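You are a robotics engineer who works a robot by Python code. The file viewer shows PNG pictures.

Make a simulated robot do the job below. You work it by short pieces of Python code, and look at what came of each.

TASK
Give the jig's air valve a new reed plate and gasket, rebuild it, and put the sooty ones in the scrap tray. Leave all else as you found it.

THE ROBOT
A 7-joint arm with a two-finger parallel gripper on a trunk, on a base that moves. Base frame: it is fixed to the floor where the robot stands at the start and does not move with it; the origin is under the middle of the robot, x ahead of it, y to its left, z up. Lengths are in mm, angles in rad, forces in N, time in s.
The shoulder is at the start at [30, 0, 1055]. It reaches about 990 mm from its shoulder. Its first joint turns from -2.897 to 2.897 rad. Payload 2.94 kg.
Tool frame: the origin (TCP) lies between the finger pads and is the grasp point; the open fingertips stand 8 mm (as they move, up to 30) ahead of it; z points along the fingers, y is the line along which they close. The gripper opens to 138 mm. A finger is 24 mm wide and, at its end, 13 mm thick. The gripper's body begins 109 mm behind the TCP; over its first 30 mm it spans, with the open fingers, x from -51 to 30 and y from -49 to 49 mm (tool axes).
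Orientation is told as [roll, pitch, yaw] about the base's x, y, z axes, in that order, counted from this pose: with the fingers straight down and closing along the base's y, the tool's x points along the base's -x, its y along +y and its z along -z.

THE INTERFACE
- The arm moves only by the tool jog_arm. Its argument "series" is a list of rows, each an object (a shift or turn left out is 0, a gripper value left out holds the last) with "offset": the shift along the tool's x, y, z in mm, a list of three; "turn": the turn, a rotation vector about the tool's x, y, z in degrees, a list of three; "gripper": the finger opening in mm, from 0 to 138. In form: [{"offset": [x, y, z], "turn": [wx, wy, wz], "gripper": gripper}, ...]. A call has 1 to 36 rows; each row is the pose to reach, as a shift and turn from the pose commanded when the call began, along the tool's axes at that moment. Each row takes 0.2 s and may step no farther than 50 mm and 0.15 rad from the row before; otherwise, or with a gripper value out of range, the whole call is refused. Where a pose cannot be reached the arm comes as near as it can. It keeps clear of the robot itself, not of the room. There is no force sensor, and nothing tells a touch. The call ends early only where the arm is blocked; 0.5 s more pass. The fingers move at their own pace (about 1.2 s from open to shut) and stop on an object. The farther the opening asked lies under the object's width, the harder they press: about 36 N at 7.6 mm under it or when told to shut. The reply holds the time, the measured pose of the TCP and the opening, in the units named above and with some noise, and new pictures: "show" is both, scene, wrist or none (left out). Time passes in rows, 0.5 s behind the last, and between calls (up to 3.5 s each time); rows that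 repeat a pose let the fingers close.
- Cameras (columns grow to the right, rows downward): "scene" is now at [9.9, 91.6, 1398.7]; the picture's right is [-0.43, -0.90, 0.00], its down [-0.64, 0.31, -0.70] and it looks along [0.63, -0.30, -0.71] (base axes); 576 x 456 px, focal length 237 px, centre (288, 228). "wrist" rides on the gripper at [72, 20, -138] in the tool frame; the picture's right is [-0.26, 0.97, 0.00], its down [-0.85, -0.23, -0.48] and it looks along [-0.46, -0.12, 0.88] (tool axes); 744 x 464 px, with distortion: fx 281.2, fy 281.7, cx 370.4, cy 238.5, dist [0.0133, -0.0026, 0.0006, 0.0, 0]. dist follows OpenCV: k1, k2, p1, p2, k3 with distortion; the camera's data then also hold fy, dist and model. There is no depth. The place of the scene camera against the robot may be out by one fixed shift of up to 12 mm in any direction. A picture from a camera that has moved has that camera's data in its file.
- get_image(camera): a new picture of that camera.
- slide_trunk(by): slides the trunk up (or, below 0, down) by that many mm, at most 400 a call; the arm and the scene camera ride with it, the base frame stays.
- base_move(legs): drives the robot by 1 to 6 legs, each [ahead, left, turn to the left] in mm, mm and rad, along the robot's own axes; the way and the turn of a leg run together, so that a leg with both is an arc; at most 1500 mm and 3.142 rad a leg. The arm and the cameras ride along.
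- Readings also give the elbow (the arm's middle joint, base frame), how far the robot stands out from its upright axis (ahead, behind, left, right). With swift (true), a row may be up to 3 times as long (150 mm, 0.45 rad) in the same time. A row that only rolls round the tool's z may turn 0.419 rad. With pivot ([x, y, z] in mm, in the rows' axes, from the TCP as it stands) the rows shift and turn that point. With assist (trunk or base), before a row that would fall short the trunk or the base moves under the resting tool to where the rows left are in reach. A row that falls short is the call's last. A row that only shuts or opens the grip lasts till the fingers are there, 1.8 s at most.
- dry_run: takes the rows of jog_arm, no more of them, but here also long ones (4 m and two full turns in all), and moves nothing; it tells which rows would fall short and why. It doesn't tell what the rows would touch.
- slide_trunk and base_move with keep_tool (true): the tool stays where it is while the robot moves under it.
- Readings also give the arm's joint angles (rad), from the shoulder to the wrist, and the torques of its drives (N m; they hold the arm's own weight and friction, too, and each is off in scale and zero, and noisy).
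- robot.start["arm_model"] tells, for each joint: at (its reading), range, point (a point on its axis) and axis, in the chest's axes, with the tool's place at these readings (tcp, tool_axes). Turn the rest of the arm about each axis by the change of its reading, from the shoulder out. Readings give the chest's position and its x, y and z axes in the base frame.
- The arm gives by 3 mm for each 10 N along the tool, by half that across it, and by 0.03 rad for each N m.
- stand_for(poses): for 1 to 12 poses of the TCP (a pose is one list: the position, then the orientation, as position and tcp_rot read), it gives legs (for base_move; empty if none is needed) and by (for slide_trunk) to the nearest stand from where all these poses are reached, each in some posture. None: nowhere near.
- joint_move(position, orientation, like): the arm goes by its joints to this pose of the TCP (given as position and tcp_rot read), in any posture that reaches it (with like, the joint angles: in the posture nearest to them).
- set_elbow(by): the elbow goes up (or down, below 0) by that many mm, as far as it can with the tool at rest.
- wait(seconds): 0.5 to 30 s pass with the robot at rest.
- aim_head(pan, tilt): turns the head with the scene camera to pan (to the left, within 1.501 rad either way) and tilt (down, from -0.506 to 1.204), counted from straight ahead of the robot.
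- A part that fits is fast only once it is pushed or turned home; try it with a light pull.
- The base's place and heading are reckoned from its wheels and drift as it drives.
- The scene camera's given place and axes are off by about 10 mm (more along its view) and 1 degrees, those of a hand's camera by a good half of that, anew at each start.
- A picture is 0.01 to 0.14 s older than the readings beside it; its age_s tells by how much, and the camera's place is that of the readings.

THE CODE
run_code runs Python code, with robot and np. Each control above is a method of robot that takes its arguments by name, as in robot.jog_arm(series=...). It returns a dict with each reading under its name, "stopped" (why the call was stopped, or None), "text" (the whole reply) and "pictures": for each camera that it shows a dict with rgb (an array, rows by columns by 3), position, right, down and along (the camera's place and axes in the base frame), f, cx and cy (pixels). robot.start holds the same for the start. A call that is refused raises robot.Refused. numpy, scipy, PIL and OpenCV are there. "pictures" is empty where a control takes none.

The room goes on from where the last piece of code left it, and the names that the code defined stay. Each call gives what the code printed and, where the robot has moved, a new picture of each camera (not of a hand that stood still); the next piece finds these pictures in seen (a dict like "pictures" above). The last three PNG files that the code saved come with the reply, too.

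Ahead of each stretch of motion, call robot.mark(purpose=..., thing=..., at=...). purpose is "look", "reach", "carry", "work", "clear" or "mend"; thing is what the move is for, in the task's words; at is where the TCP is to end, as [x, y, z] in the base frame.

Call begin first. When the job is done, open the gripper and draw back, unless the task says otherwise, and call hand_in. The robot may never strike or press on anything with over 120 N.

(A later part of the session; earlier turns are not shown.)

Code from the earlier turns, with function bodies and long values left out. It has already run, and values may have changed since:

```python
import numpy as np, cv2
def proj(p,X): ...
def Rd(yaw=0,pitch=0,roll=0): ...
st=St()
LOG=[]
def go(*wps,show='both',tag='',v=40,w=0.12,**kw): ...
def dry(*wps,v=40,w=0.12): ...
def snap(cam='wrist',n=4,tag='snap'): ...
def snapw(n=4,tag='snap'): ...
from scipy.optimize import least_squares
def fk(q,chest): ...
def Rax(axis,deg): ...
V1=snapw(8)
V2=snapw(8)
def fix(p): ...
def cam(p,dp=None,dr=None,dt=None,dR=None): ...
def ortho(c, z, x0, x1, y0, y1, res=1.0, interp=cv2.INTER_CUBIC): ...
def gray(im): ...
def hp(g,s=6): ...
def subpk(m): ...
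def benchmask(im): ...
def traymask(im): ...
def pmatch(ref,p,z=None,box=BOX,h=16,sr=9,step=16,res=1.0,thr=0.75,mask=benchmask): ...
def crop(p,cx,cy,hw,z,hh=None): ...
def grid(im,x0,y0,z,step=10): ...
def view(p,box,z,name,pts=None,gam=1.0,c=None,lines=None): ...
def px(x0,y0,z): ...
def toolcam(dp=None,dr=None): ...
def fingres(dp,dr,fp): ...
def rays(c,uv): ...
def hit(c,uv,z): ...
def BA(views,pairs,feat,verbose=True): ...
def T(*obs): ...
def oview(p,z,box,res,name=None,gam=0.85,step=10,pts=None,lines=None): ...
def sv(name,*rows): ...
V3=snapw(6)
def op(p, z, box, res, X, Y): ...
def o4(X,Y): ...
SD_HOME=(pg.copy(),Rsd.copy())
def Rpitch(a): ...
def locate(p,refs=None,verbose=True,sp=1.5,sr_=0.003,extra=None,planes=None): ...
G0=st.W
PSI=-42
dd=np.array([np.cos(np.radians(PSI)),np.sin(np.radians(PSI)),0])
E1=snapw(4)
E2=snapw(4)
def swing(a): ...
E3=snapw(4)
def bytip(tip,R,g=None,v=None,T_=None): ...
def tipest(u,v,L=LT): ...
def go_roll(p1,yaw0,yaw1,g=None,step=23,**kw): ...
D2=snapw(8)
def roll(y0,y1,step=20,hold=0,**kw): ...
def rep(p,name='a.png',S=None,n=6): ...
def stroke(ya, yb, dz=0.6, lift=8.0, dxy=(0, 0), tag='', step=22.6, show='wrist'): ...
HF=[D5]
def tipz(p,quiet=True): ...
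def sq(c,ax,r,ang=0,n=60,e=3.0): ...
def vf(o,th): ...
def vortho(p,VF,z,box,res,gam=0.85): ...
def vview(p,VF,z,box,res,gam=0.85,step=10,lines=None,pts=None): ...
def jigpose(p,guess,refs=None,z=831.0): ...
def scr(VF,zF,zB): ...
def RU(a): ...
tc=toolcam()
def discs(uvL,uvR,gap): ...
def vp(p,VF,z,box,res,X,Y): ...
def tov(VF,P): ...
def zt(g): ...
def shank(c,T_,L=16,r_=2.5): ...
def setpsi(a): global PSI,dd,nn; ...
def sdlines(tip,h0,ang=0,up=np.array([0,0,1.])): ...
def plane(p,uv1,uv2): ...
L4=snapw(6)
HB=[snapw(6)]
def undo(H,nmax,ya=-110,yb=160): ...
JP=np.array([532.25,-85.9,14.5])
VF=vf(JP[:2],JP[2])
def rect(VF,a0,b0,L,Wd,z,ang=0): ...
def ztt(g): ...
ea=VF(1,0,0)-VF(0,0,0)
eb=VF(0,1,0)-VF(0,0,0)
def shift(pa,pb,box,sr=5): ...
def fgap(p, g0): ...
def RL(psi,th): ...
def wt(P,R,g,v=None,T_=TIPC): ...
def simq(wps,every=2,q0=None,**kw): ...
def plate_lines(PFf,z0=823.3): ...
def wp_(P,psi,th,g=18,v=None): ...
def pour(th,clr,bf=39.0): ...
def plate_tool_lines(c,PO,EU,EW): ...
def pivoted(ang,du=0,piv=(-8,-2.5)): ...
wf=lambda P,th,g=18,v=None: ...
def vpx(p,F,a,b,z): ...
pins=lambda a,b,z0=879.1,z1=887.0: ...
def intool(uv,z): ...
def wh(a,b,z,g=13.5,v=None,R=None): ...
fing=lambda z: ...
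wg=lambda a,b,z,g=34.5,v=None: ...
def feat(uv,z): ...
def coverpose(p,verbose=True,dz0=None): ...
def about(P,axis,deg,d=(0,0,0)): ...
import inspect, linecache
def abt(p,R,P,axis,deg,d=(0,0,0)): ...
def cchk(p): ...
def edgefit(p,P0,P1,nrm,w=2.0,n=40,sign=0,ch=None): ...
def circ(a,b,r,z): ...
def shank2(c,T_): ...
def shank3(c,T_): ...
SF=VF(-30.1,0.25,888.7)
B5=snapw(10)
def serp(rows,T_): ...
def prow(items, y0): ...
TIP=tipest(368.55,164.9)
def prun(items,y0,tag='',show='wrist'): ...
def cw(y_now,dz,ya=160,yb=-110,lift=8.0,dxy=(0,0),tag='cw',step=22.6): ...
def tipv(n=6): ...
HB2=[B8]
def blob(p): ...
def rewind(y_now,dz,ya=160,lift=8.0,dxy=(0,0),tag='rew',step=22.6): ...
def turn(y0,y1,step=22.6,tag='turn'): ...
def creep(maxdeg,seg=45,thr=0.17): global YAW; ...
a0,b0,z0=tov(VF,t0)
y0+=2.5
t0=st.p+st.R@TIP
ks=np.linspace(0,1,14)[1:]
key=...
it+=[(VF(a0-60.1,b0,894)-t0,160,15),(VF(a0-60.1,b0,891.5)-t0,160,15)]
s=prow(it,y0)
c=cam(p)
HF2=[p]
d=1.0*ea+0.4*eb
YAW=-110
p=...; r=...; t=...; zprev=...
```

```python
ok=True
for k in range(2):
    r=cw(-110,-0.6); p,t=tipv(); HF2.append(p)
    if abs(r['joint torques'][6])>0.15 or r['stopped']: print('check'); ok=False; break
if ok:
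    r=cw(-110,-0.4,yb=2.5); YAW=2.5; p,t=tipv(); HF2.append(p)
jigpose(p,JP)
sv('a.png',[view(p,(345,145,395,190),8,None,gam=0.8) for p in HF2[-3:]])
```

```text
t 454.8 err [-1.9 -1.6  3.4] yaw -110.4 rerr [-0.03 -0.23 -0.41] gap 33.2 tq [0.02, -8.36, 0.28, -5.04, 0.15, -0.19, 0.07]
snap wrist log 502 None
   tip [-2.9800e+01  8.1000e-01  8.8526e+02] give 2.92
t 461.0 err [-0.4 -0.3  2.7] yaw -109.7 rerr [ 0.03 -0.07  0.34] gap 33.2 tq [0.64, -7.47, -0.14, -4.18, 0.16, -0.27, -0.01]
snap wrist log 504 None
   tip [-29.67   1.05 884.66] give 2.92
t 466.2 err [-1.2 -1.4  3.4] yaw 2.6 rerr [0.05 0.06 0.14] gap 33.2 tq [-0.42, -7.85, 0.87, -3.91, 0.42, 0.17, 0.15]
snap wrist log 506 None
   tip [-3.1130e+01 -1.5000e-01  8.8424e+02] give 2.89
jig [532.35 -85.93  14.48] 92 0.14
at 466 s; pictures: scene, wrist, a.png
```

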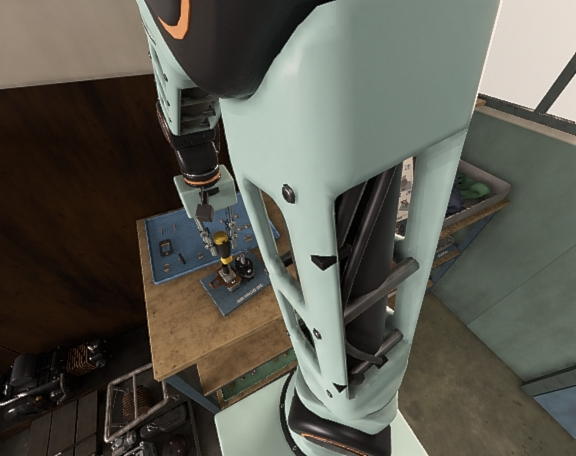

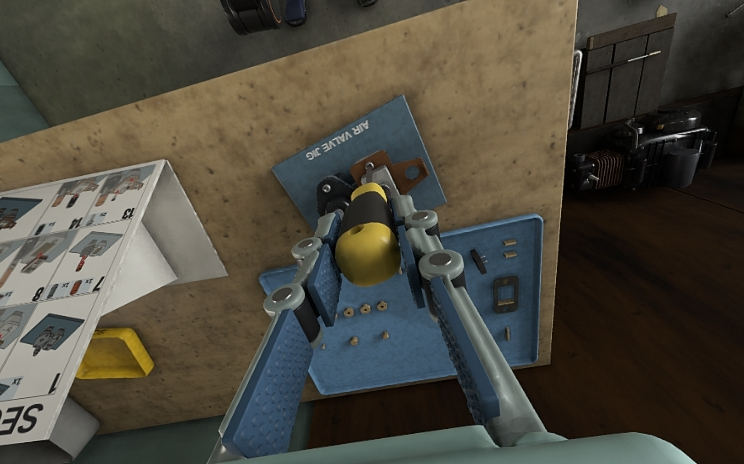

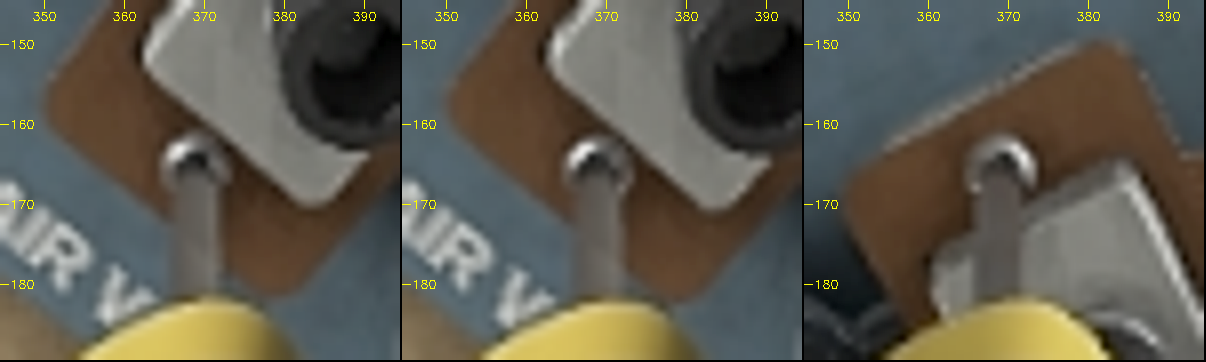

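```python
robot.mark(purpose='work',thing='near cover screw: tighten it',at=st.p.tolist())
r=turn(YAW,YAW-45); YAW-=45
while YAW>-135:
    tq=abs(r['joint torques'][6])
    if tq>0.66 or r['stopped']: break
    stp=min(22.5,max(10,(0.72-tq)/0.0075)); stp=min(stp,YAW+140)
    r=turn(YAW,YAW-stp); YAW-=stp
p,t=tipv(); HF2.append(p); jigpose(p,JP); print(YAW,r['joint angles'])
sv('a.png',[view(p,(320,130,420,300),5,None,gam=0.8) for p in HF2[-2:]])
```

```text
t 467.3 err [-1.2 -1.9  4. ] yaw -42.0 rerr [-0.15 -0.25  0.5 ] gap 33.2 tq [0.73, -8.28, 0.0, -4.61, 0.48, 0.01, 0.27]
t 468.0 err [-0.5 -1.5  2.7] yaw -64.1 rerr [0.23 0.05 0.89] gap 33.2 tq [0.83, -6.88, -0.11, -4.76, 0.37, 0.04, 0.45]
t 468.7 err [-1.  -1.   2.6] yaw -86.5 rerr [ 0.12 -0.11  1.04] gap 33.2 tq [0.47, -6.63, -0.6, -5.23, 0.26, 0.02, 0.59]
t 469.3 err [-0.8 -1.   3.1] yaw -103.7 rerr [-0.02 -0.29  1.13] gap 33.2 tq [0.6, -6.27, -1.07, -4.36, 0.42, -0.12, 0.71]
snap wrist log 511 None
   tip [-29.52   1.37 884.22] give 2.88
jig [531.63 -86.25  14.33] 42 0.18
-104.83333333333334 [-1.037, 0.161, -0.941, 2.079, 0.155, 0.97, 1.824]
at 469 s; pictures: scene, wrist, a.png
```

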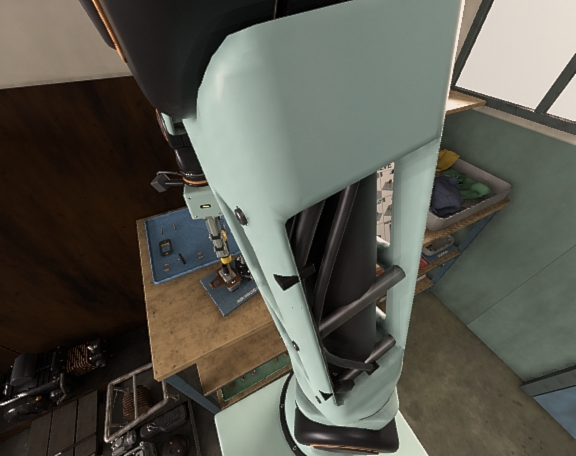

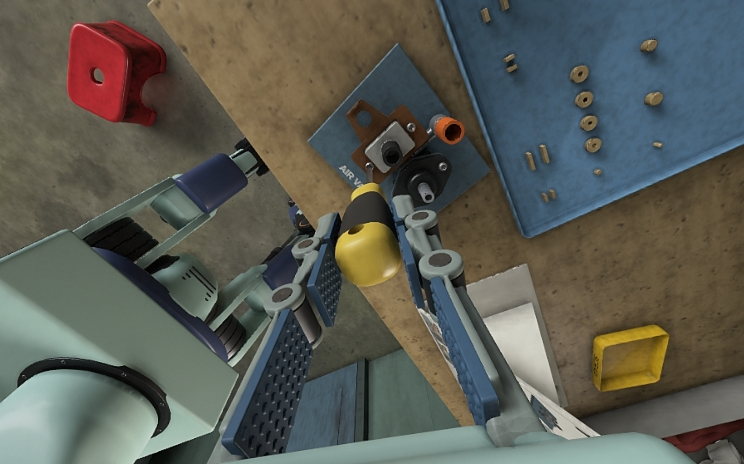

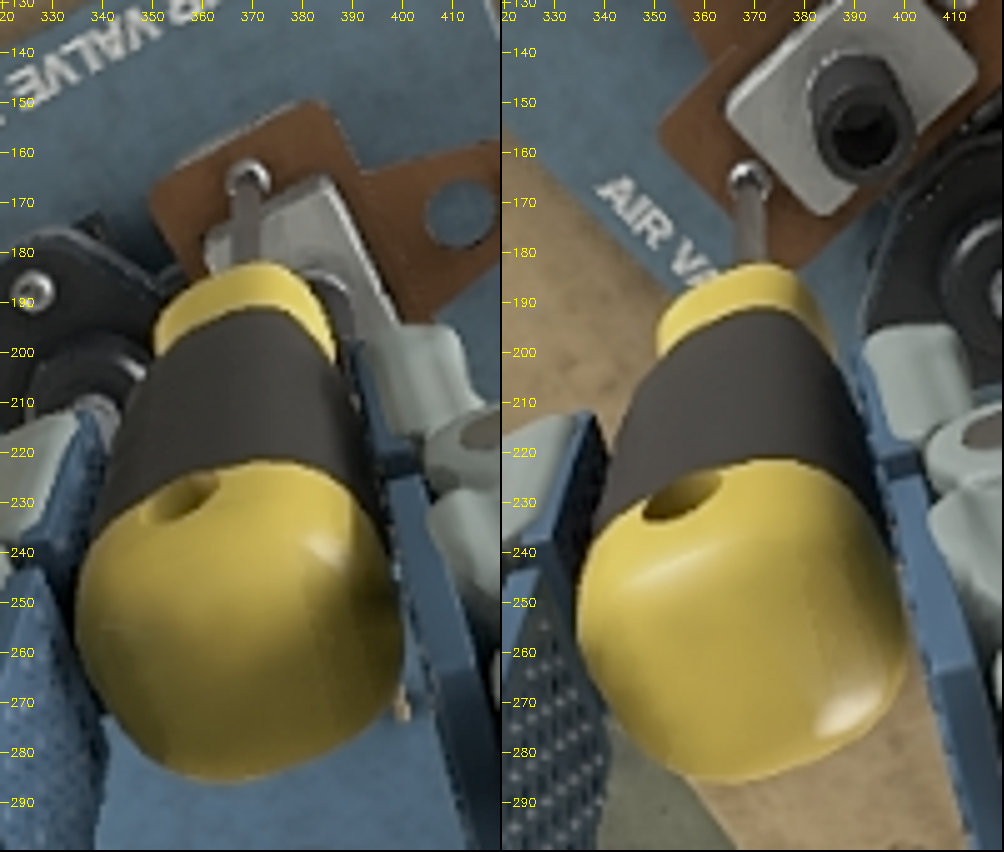

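```python
robot.mark(purpose='mend',thing='jig: turn it back square by the tight near screw',at=st.p.tolist())
r=turn(YAW,YAW-16,step=8); YAW-=16
p,t=tipv(); HF2.append(p); jp=jigpose(p,JP); print(YAW,r['joint angles'])
sv('a.png',[view(p,(320,130,420,300),5,None,gam=0.8) for p in HF2[-2:]])
```

```text
t 470.0 err [-0.8 -0.9  3.5] yaw -119.5 rerr [ 0.14 -0.21  1.37] gap 33.2 tq [0.8, -6.86, -1.34, -3.97, 0.3, -0.11, 0.78]
snap wrist log 513 None
   tip [-29.12   1.13 884.21] give 2.88
jig [531.75 -86.26  14.5 ] 37 0.18
-120.83333333333334 [-1.061, 0.169, -0.977, 2.077, 0.173, 0.972, 2.079]
at 470 s; pictures: scene, wrist, a.png
```

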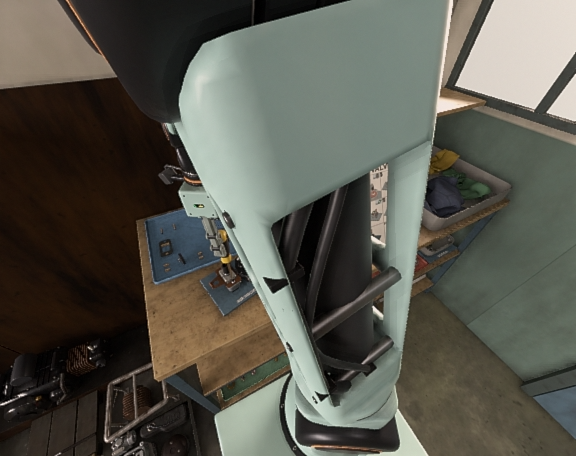

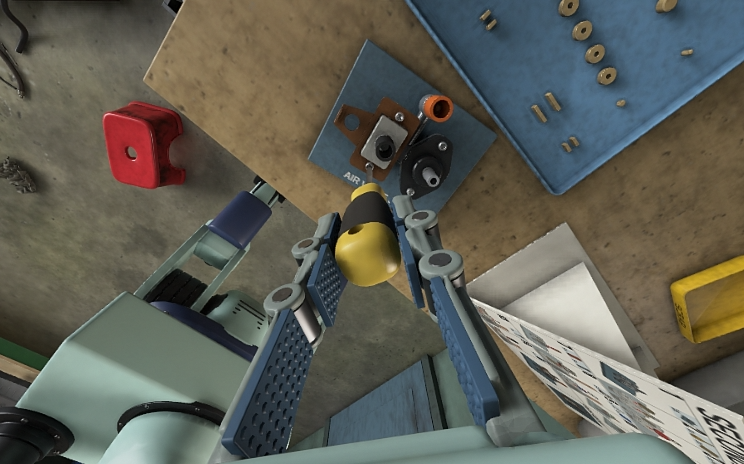

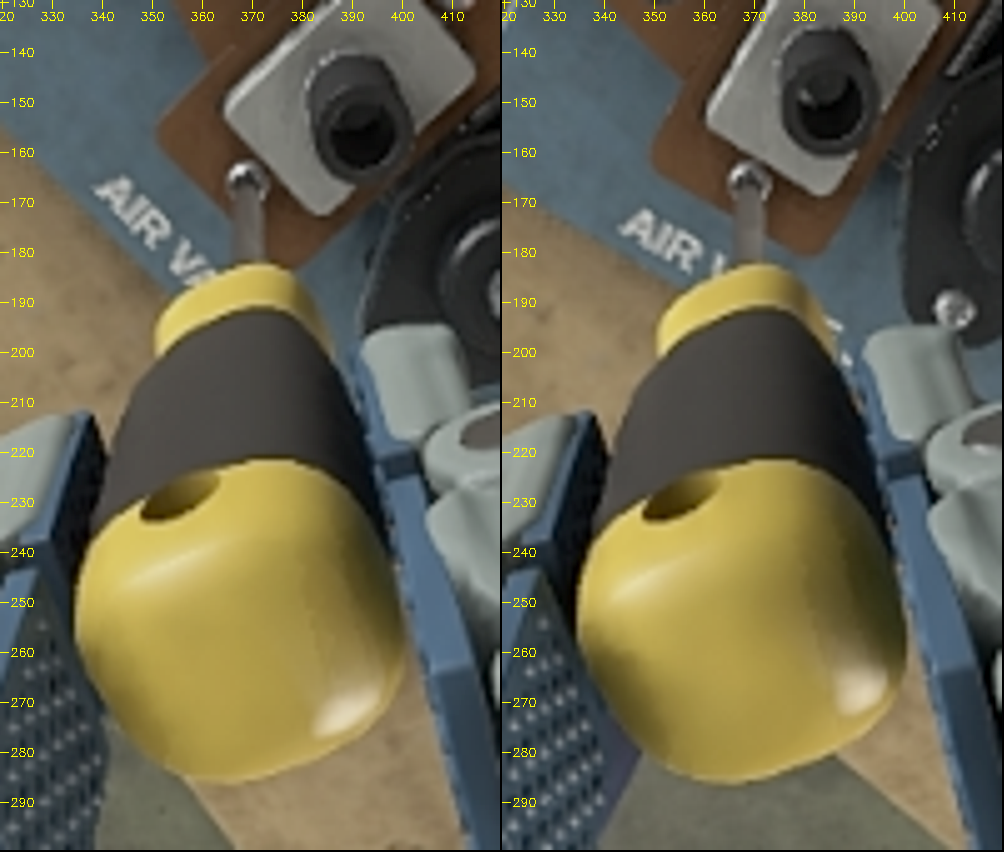

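```python
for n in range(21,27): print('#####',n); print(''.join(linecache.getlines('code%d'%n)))
sv('a.png',[view(p,(325,170,410,300),4,None,gam=0.8) for p in (D2,HF[-2],HF[-1],HB[0],HB[-1])],[view(p,(325,170,410,300),4,None,gam=0.8) for p in (L4,B5,HF2[-1],E3)])
sv('b.png',[view(p,(200,120,560,330),2,None,gam=0.8) for p in (LOG[18],LOG[21])],[view(p,(200,120,560,330),2,None,gam=0.8) for p in (E1,E2)])
```

```text
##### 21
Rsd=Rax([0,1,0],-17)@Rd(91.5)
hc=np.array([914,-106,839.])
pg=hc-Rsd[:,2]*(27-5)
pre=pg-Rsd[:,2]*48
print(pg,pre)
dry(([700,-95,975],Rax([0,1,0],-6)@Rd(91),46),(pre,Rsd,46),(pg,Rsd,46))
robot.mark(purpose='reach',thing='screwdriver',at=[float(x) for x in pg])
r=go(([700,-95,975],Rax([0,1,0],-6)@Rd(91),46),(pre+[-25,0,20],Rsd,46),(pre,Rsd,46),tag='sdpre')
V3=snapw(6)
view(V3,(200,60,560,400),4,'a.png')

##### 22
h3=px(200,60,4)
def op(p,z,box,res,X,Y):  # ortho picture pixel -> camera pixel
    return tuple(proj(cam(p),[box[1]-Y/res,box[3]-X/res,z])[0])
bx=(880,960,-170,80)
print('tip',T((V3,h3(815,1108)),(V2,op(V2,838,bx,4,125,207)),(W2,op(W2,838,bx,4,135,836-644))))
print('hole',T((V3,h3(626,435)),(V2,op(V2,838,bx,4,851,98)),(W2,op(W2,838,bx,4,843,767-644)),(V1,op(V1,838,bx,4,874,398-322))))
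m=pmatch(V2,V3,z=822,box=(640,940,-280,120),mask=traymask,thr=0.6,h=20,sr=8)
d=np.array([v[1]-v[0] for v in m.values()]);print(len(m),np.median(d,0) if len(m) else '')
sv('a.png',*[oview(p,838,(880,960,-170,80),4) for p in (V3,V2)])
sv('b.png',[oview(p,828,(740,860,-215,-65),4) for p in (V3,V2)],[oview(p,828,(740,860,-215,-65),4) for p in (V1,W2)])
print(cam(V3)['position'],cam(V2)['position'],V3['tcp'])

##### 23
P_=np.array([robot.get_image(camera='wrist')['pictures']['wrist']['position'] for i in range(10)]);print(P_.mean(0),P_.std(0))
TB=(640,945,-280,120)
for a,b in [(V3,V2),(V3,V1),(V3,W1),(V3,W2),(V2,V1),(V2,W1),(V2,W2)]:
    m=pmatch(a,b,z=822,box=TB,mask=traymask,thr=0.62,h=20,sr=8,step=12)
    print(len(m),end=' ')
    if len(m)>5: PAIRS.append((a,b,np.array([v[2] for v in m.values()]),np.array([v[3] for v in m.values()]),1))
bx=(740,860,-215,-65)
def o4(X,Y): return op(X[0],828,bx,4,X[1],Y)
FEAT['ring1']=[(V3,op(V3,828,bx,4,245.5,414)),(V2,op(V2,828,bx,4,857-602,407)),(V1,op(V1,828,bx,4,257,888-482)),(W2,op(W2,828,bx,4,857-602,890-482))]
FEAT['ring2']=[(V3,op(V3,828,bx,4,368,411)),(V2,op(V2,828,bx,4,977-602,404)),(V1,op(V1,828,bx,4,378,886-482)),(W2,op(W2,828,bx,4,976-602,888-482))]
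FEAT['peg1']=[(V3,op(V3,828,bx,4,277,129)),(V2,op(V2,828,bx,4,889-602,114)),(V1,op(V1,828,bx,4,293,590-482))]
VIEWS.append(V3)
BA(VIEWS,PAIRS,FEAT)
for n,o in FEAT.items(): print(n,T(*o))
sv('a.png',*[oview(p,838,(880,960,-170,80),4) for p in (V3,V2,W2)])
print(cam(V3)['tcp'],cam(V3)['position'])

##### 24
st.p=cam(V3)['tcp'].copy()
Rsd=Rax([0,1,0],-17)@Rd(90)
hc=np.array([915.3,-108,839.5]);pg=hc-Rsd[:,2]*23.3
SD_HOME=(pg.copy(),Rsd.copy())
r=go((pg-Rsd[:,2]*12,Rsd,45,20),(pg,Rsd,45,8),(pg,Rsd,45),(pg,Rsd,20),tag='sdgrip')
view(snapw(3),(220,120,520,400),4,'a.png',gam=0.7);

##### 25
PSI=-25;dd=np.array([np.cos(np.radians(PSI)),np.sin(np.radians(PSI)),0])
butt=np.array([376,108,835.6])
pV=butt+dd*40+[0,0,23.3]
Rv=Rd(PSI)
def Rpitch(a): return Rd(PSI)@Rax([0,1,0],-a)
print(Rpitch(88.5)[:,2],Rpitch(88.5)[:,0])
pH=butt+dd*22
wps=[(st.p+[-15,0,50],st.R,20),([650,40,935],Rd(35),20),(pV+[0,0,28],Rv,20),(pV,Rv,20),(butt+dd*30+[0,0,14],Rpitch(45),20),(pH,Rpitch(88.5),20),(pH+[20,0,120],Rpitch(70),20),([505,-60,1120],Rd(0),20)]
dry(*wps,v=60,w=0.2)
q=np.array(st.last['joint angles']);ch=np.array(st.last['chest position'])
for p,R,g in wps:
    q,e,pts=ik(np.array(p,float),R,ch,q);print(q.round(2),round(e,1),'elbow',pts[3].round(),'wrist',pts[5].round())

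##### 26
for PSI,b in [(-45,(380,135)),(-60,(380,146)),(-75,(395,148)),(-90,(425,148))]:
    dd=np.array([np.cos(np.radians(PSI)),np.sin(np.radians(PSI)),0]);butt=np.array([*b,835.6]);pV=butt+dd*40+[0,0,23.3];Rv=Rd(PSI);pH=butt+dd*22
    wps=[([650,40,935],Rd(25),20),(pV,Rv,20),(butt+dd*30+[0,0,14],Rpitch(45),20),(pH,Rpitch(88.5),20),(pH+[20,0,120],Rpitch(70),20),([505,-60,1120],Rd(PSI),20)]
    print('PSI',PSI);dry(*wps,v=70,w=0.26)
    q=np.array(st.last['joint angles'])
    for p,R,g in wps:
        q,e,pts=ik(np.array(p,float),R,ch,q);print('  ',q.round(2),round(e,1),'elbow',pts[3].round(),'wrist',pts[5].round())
at 470 s; pictures: a.png, b.png
```

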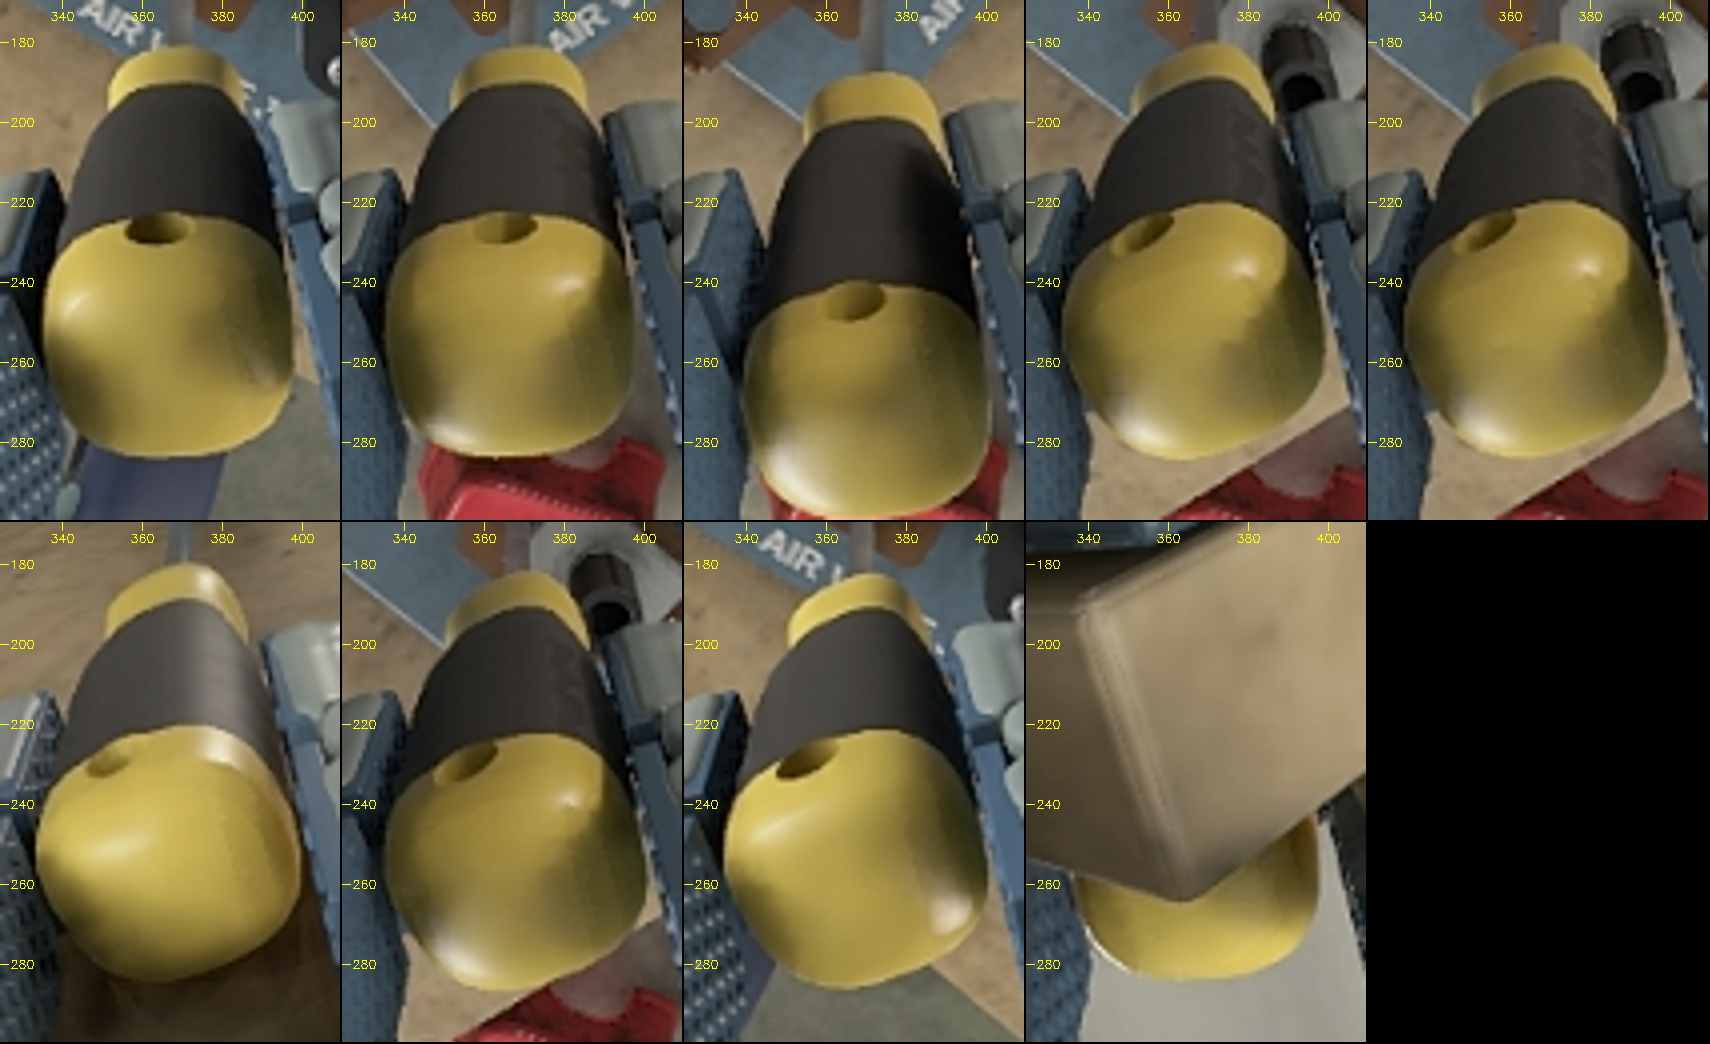

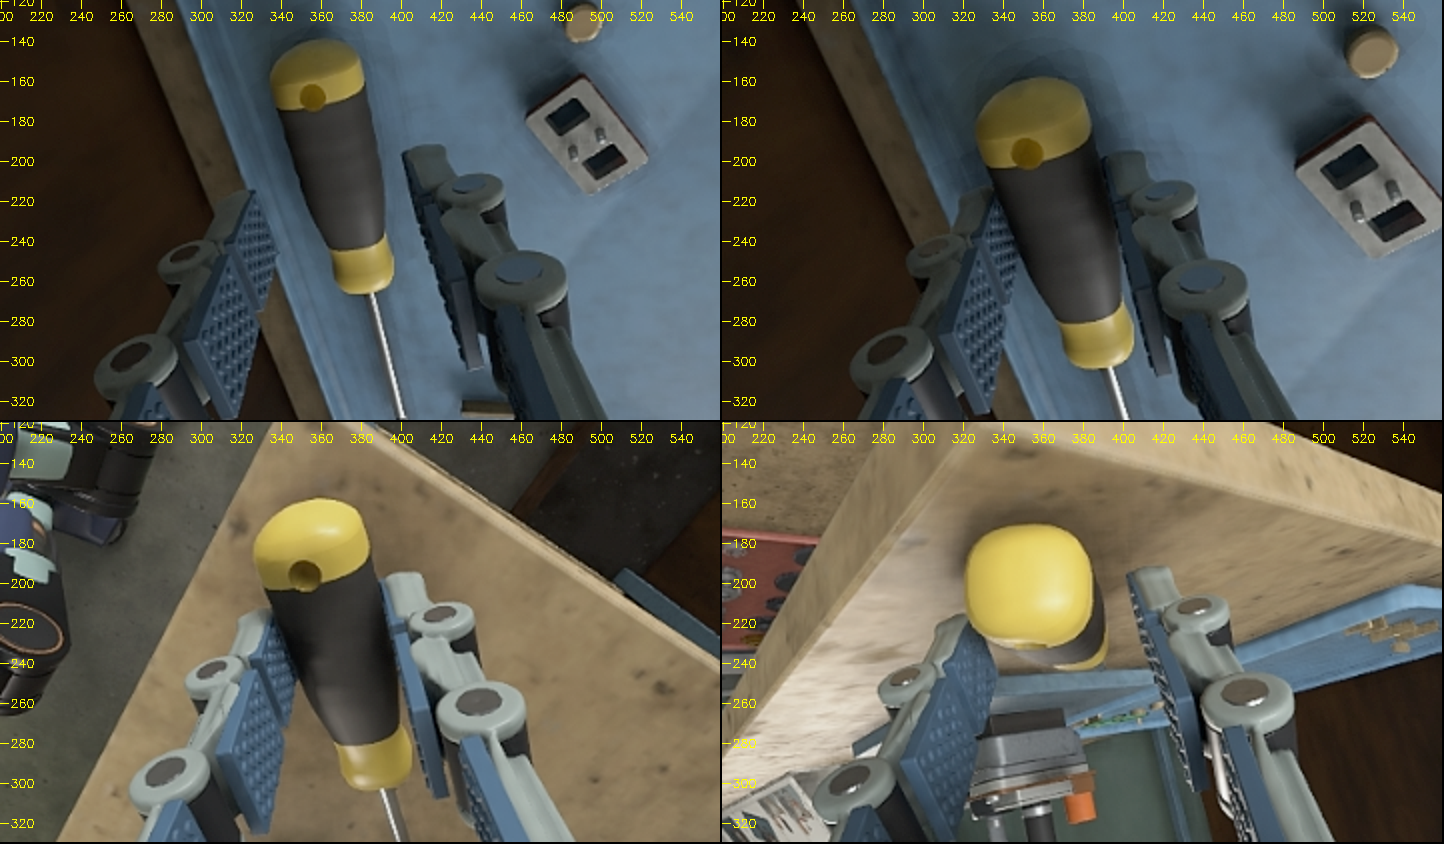

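```python
setpsi(-42)
Rt=SD_HOME[1]; h=Rpitch(86.8).T@Rd(PSI)@Rt.T@np.array([0,0,-1.]); print('expected phi first grip',np.degrees(np.arctan2(h[1],h[0])))
def holephi(uv,ax0):
    f=lambda x:(proj(tc,[[ax0[0]+16.3*np.cos(x[0]),ax0[1]+16.3*np.sin(x[0]),x[1]]])[0]-uv)
    s=least_squares(f,[0,-5]); return np.degrees(s.x[0]).round(1),s.x[1].round(1)
print('first',holephi((363.7,227.0),(0,0)),'now',holephi((354.3,229.0),(-0.9,0.5)))
for lean in (0,15,-15):
    phi=np.radians(-10); hw=Rpitch(86.8)@np.array([np.cos(phi),np.sin(phi),0])
    Rc=Rax(dd,lean)@Rd(PSI); hf=Rt@Rc.T@hw; print(lean,'final roll',np.degrees(np.arctan2(hf[0],-hf[2])).round(1))
pH=np.array([405.5,119.0,836.9]); RH=Rpitch(86.8)
tipl=pH+RH@TIP; print('tip',tipl,tov(VF,tipl))
print(cam(E3)['tcp'], E3['tcp'])
```

```text
expected phi first grip 17.025014152166968
first (np.float64(8.8), np.float64(-13.2)) now (np.float64(-11.2), np.float64(-10.7))
0 final roll 27.0
15 final roll 42.0
-15 final roll 12.0
tip [539.54758589  -3.096173   828.52228189] [ 27.7975631   78.33916014 828.52228189]
[405.01198855 113.68949927 836.39001159] [405.01198855 113.68949927 836.39001159]
at 470 s; pictures: none, as the robot has not moved
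```

```python
pH=np.array([406.6,119.8,834.6]); RH=Rpitch(86.5)
tipl=pH+RH@TIP
t0=st.p+st.R@TIP
robot.mark(purpose='carry',thing='screwdriver to the bench edge, to grip it crosswise',at=pH.tolist())
y0=YAW
it=[((0,0,0),y0+3,15),((0,0,5),y0+3,15),((0,0,16),y0+3,15)]+[((0,0,16),y,15) for y in np.linspace(y0+3,-62,4)[1:]]
r=prun(it,y0,show='none')
wps=[bytip([501,-84,930],Rd(-50)@Rax([0,1,0],-3),15,T_=TIP),bytip([500,-55,950],Rpitch(22),15),bytip([512,-18,950],Rpitch(46),15),bytip([528,0,925],Rpitch(68),15),bytip(tipl+[-3,3,50],Rpitch(83),15),(pH+[0,0,10],RH,15,22)]
dry(*wps,w=0.14)
r=go(*wps,w=0.14,tag='layP')
L9=snapw(6); print(L9['tcp']-st.p)
S9=snap('scene',4)
view(S9,(120,230,290,390),6,'a.png',c=S9);
```

```text
t 471.6 err [-2.1 -2.8  0.8] yaw -61.7 rerr [ 0.16 -0.3   0.35] gap 33.2 tq [0.41, -7.71, 0.36, -6.37, 0.11, 0.02, -0.03]
every row is in reach
t 476.1 pos [407.4, 118.1, 846.7] err [ 0.8 -1.7  2.1] rot [  1.4 -86.2 -43.2] rerr [0.25 0.14 0.23] gap 33.2 
  q [-1.513, 1.353, -0.12, 1.606, -0.902, 1.524, 2.925] tq [0.91, -19.01, -1.62, 0.08, -0.39, 2.21, 0.07] log 515
snap wrist log 516 None
[-1.45278276 -1.64849108  1.54401936]
snap scene log 517 None
at 476 s; pictures: scene, wrist, a.png
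```

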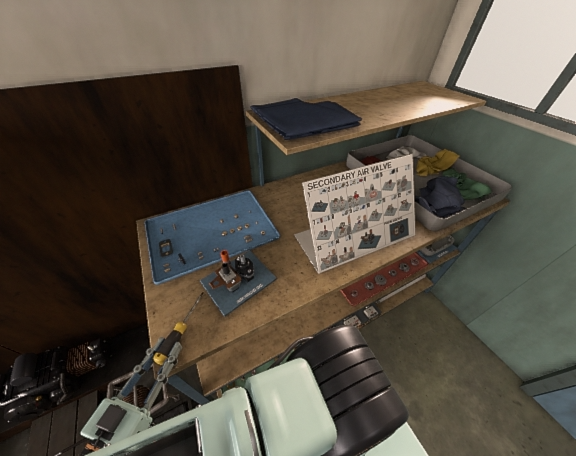

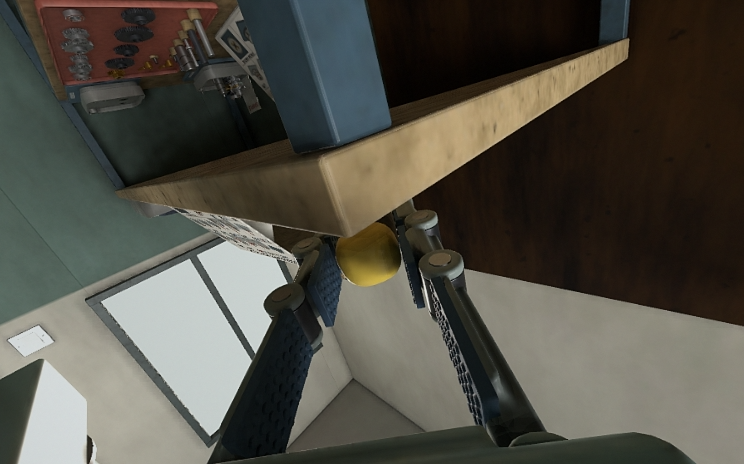

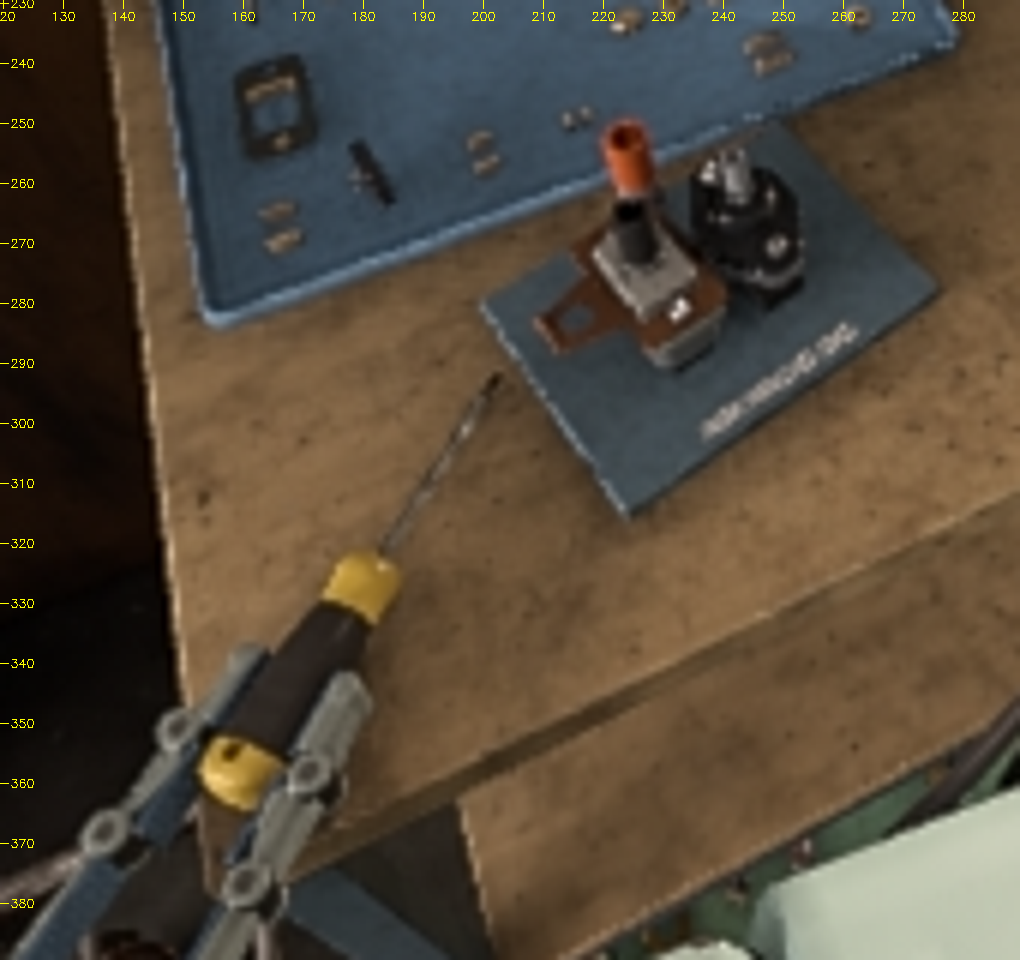

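```python
pl=pH+[0,0,-0.3]
r=go((pl+[0,0,3],RH,15,10),(pl,RH,15),(pl,RH,15),(pl,RH,46),tag='laid3',show='none')
L10=snapw(4); tcpL=L10['tcp']; print(tcpL)
butt=np.r_[(pl+[-1.0,-1.2,0])[:2]-dd[:2]*22,835.7]
def swing2(a):
    lean=np.interp(a,[0,35,90],[-15,0,0]); Rl_=Rax(dd,lean)
    ax=butt+[1.0,1.2,0]+dd*np.interp(a,[0,45,86.8],[40,29,22])
    return (ax+Rl_@np.array([0,0,np.interp(a,[0,30,50,70,86.5],[28,25,20,12,0.0])]),Rl_@Rpitch(a),46)
wps=[swing2(a) for a in (82,76,69,61.5,54,46.5,39,32,25.5,19,12.5,6,0)]
robot.mark(purpose='reach',thing='screwdriver, crosswise',at=wps[-1][0].tolist())
dry(*wps,w=0.148)
r=go(*wps,w=0.148,tag='swingback')
L11=snapw(6); c=locate(L11)
ez=np.array([0,0,1.])
sv('a.png',[view(p,(290,120,450,400),3,None,gam=0.8) for p in (L11,LOG[21])])
```

```text
t 477.2 pos [406.2, 118.4, 833.9] err [-0.4 -1.4 -0.4] rot [ -2.1 -86.5 -40. ] rerr [-0.07  0.11 -0.05] gap 46.3 
  q [-1.513, 1.386, -0.119, 1.574, -0.897, 1.529, 2.923] tq [0.28, -19.38, -1.62, 0.06, -0.4, 1.84, 0.02] log 517
snap wrist log 518 None
[405.30288013 118.68267158 835.28736879]
every row is in reach
t 480.3 pos [422.7, 113.6, 863.7] err [-2.1  0.5  1. ] rot [-14.9   0.1 -41.9] rerr [ 0.11 -0.03  0.06] gap 46.3 
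  q [-0.417, 0.738, 0.417, 1.913, -0.394, 0.845, 1.812] tq [0.0, -17.17, 2.82, -2.61, 0.04, 0.39, 0.06] log 520
snap wrist log 521 None
locate n 34 res px 0.08 tcp [422.84 112.85 864.03] vs cmd [-1.99 -0.29  1.28] rot vs cmd [0.16 0.24 0.02] dt [ 1.6 -0.1 -0.2] sd [0.54 0.52 0.84]
at 480 s; pictures: scene, wrist, a.png
```

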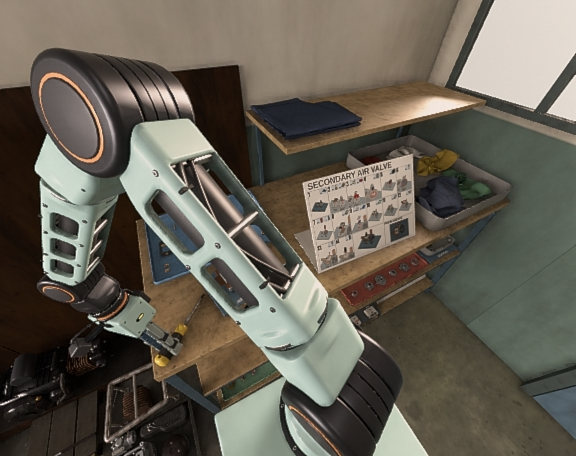

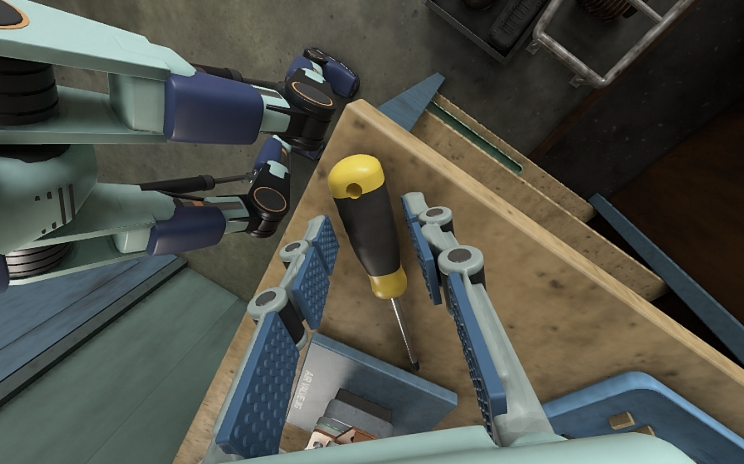

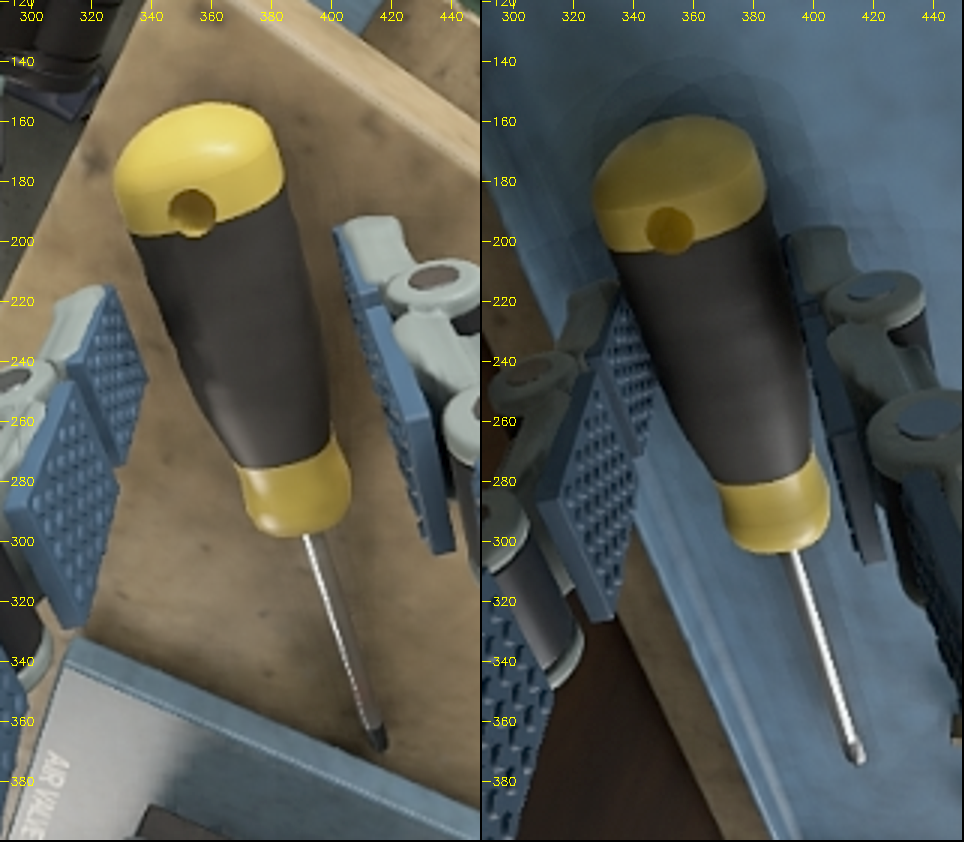

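```python
Rc=st.R.copy(); p1=st.p+Rc[:,2]*5.0-dd*0.5
r=go((p1,Rc,46,4),(p1,Rc,46),(p1,Rc,20),tag='sd cross grip',show='wrist')
L12=snapw(6); c=locate(L12)
for k,b in {'butt':(330,160,385,205),'neck':(368,272,408,305),'tip':(400,340,422,378)}.items(): print(k,shift(LOG[21],L12,b,8))
sv('a.png',[view(p,(290,120,450,400),3,None,gam=0.8) for p in (L12,LOG[21])])
pg,Rsd=SD_HOME; print(pg, cam(LOG[21])['tcp'], cam(G0)['tcp'])
wps=[(st.p+[0,0,14],st.R,20,14),(st.p+[8,-3,55],Rax(dd,-10)@Rd(PSI+4),20),(np.array([520,80,955.]),Rd(-10),20),(np.array([650,30,960.]),Rd(30),20),(np.array([800,-60,945.]),Rax([0,1,0],-10)@Rd(72),20),(pg+[-20,4,55],Rax([0,1,0],-15)@Rd(87),20),(pg+[-1,1,12],Rsd,20,22)]
dry(*wps,w=0.14)
```

```text
t 481.6 pos [421.5, 110.4, 856.4] err [-2.1 -2.1 -1.5] rot [-15.   -0.1 -42. ] rerr [-0.   -0.07  0.  ] gap 32.8 
  q [-0.422, 0.745, 0.41, 1.92, -0.4, 0.831, 1.817] tq [0.41, -17.31, 3.18, -2.76, 0.09, 0.45, 0.03] log 522
snap wrist log 523 None
locate n 50 res px 0.06 tcp [420.9  111.78 858.48] vs cmd [-2.69 -0.74  0.57] rot vs cmd [ 0.09  0.13 -0.04] dt [ 0.7 -0.3 -1.6] sd [0.46 0.43 0.78]
butt (np.float32(-1.76), np.float32(-0.33), 0.58)
neck None
tip None
[ 908.48773928 -108.          861.78190081] [ 908.36172126 -108.4030568   862.9764066 ] [ 908.36172126 -108.4030568   862.9764066 ]
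every row is in reach
at 482 s; pictures: scene, wrist, a.png
```

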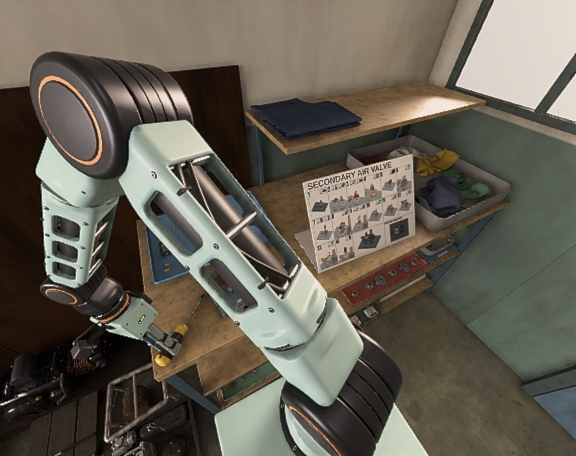

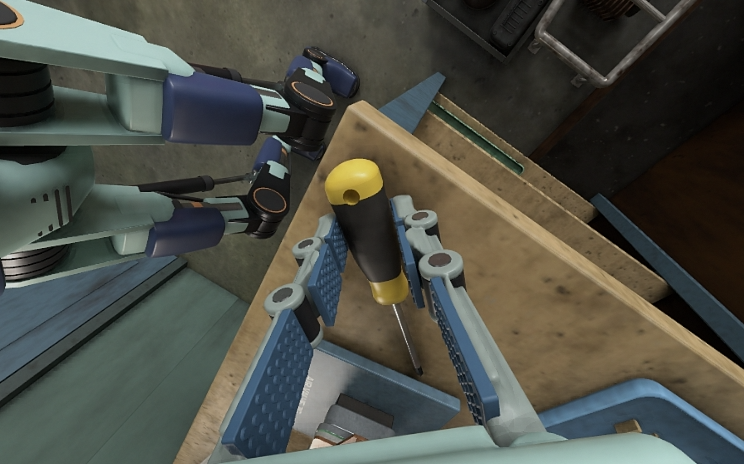

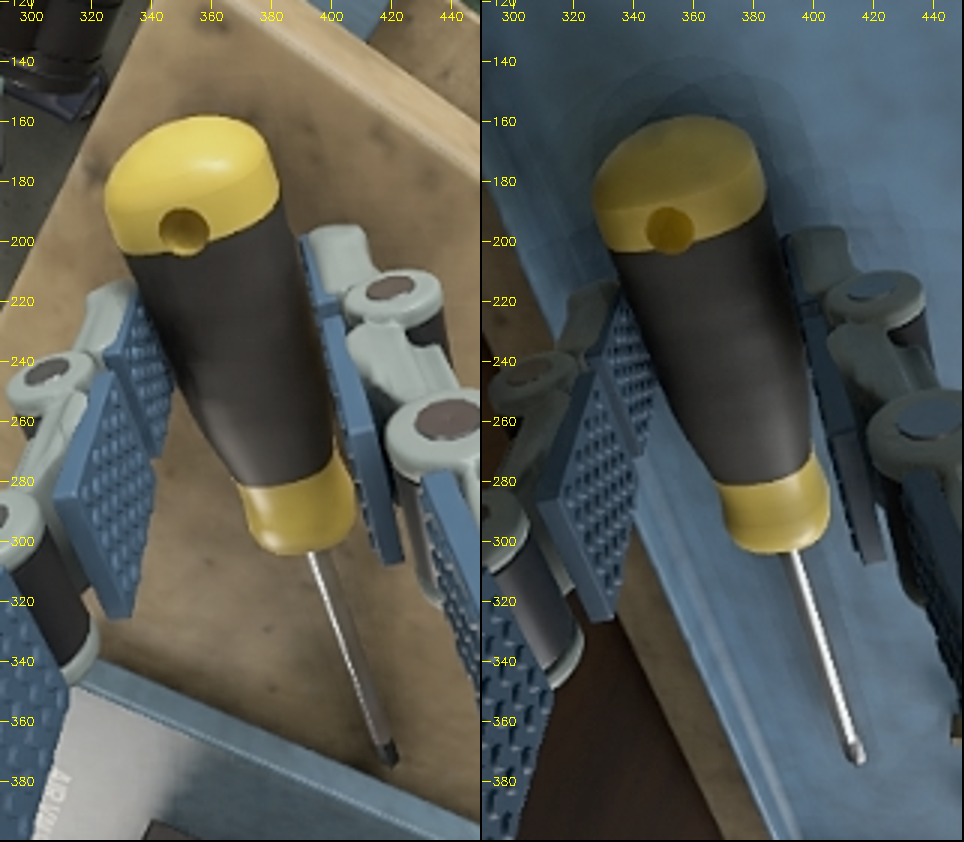

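```python
robot.mark(purpose='carry',thing='screwdriver back to its place in the tray',at=[908.4,-108.4,863.0])
r=go(*wps,w=0.14,tag='sd over home')
L13=snapw(6); c=locate(L13,refs=[V3,LOG[21],V2,V1]); print((c['tcp']-cam(G0)['tcp']).round(2))
sv('a.png',[view(p,(250,100,480,400),3,None,gam=0.8) for p in (L13,LOG[21])])
```

```text
t 486.9 pos [905.6, -107.8, 873.9] err [-1.9 -0.8  0.1] rot [-17.2   0.1  90. ] rerr [-0.06 -0.25  0.01] gap 32.8 
  q [0.157, 1.375, 0.799, 0.634, -0.913, 1.033, -1.237] tq [0.13, -27.16, 4.29, -4.9, -0.22, -0.71, 0.08] log 525
snap wrist log 526 None
locate n 141 res px 0.25 tcp [ 906.63 -108.53  875.49] vs cmd [-0.86 -1.53  1.71] rot vs cmd [-0.31 -0.28 -0.05] dt [ 0.6 -0.1 -0.2] sd [0.13 0.12 0.25]
[-1.73 -0.12 12.52]
at 487 s; pictures: scene, wrist, a.png
```

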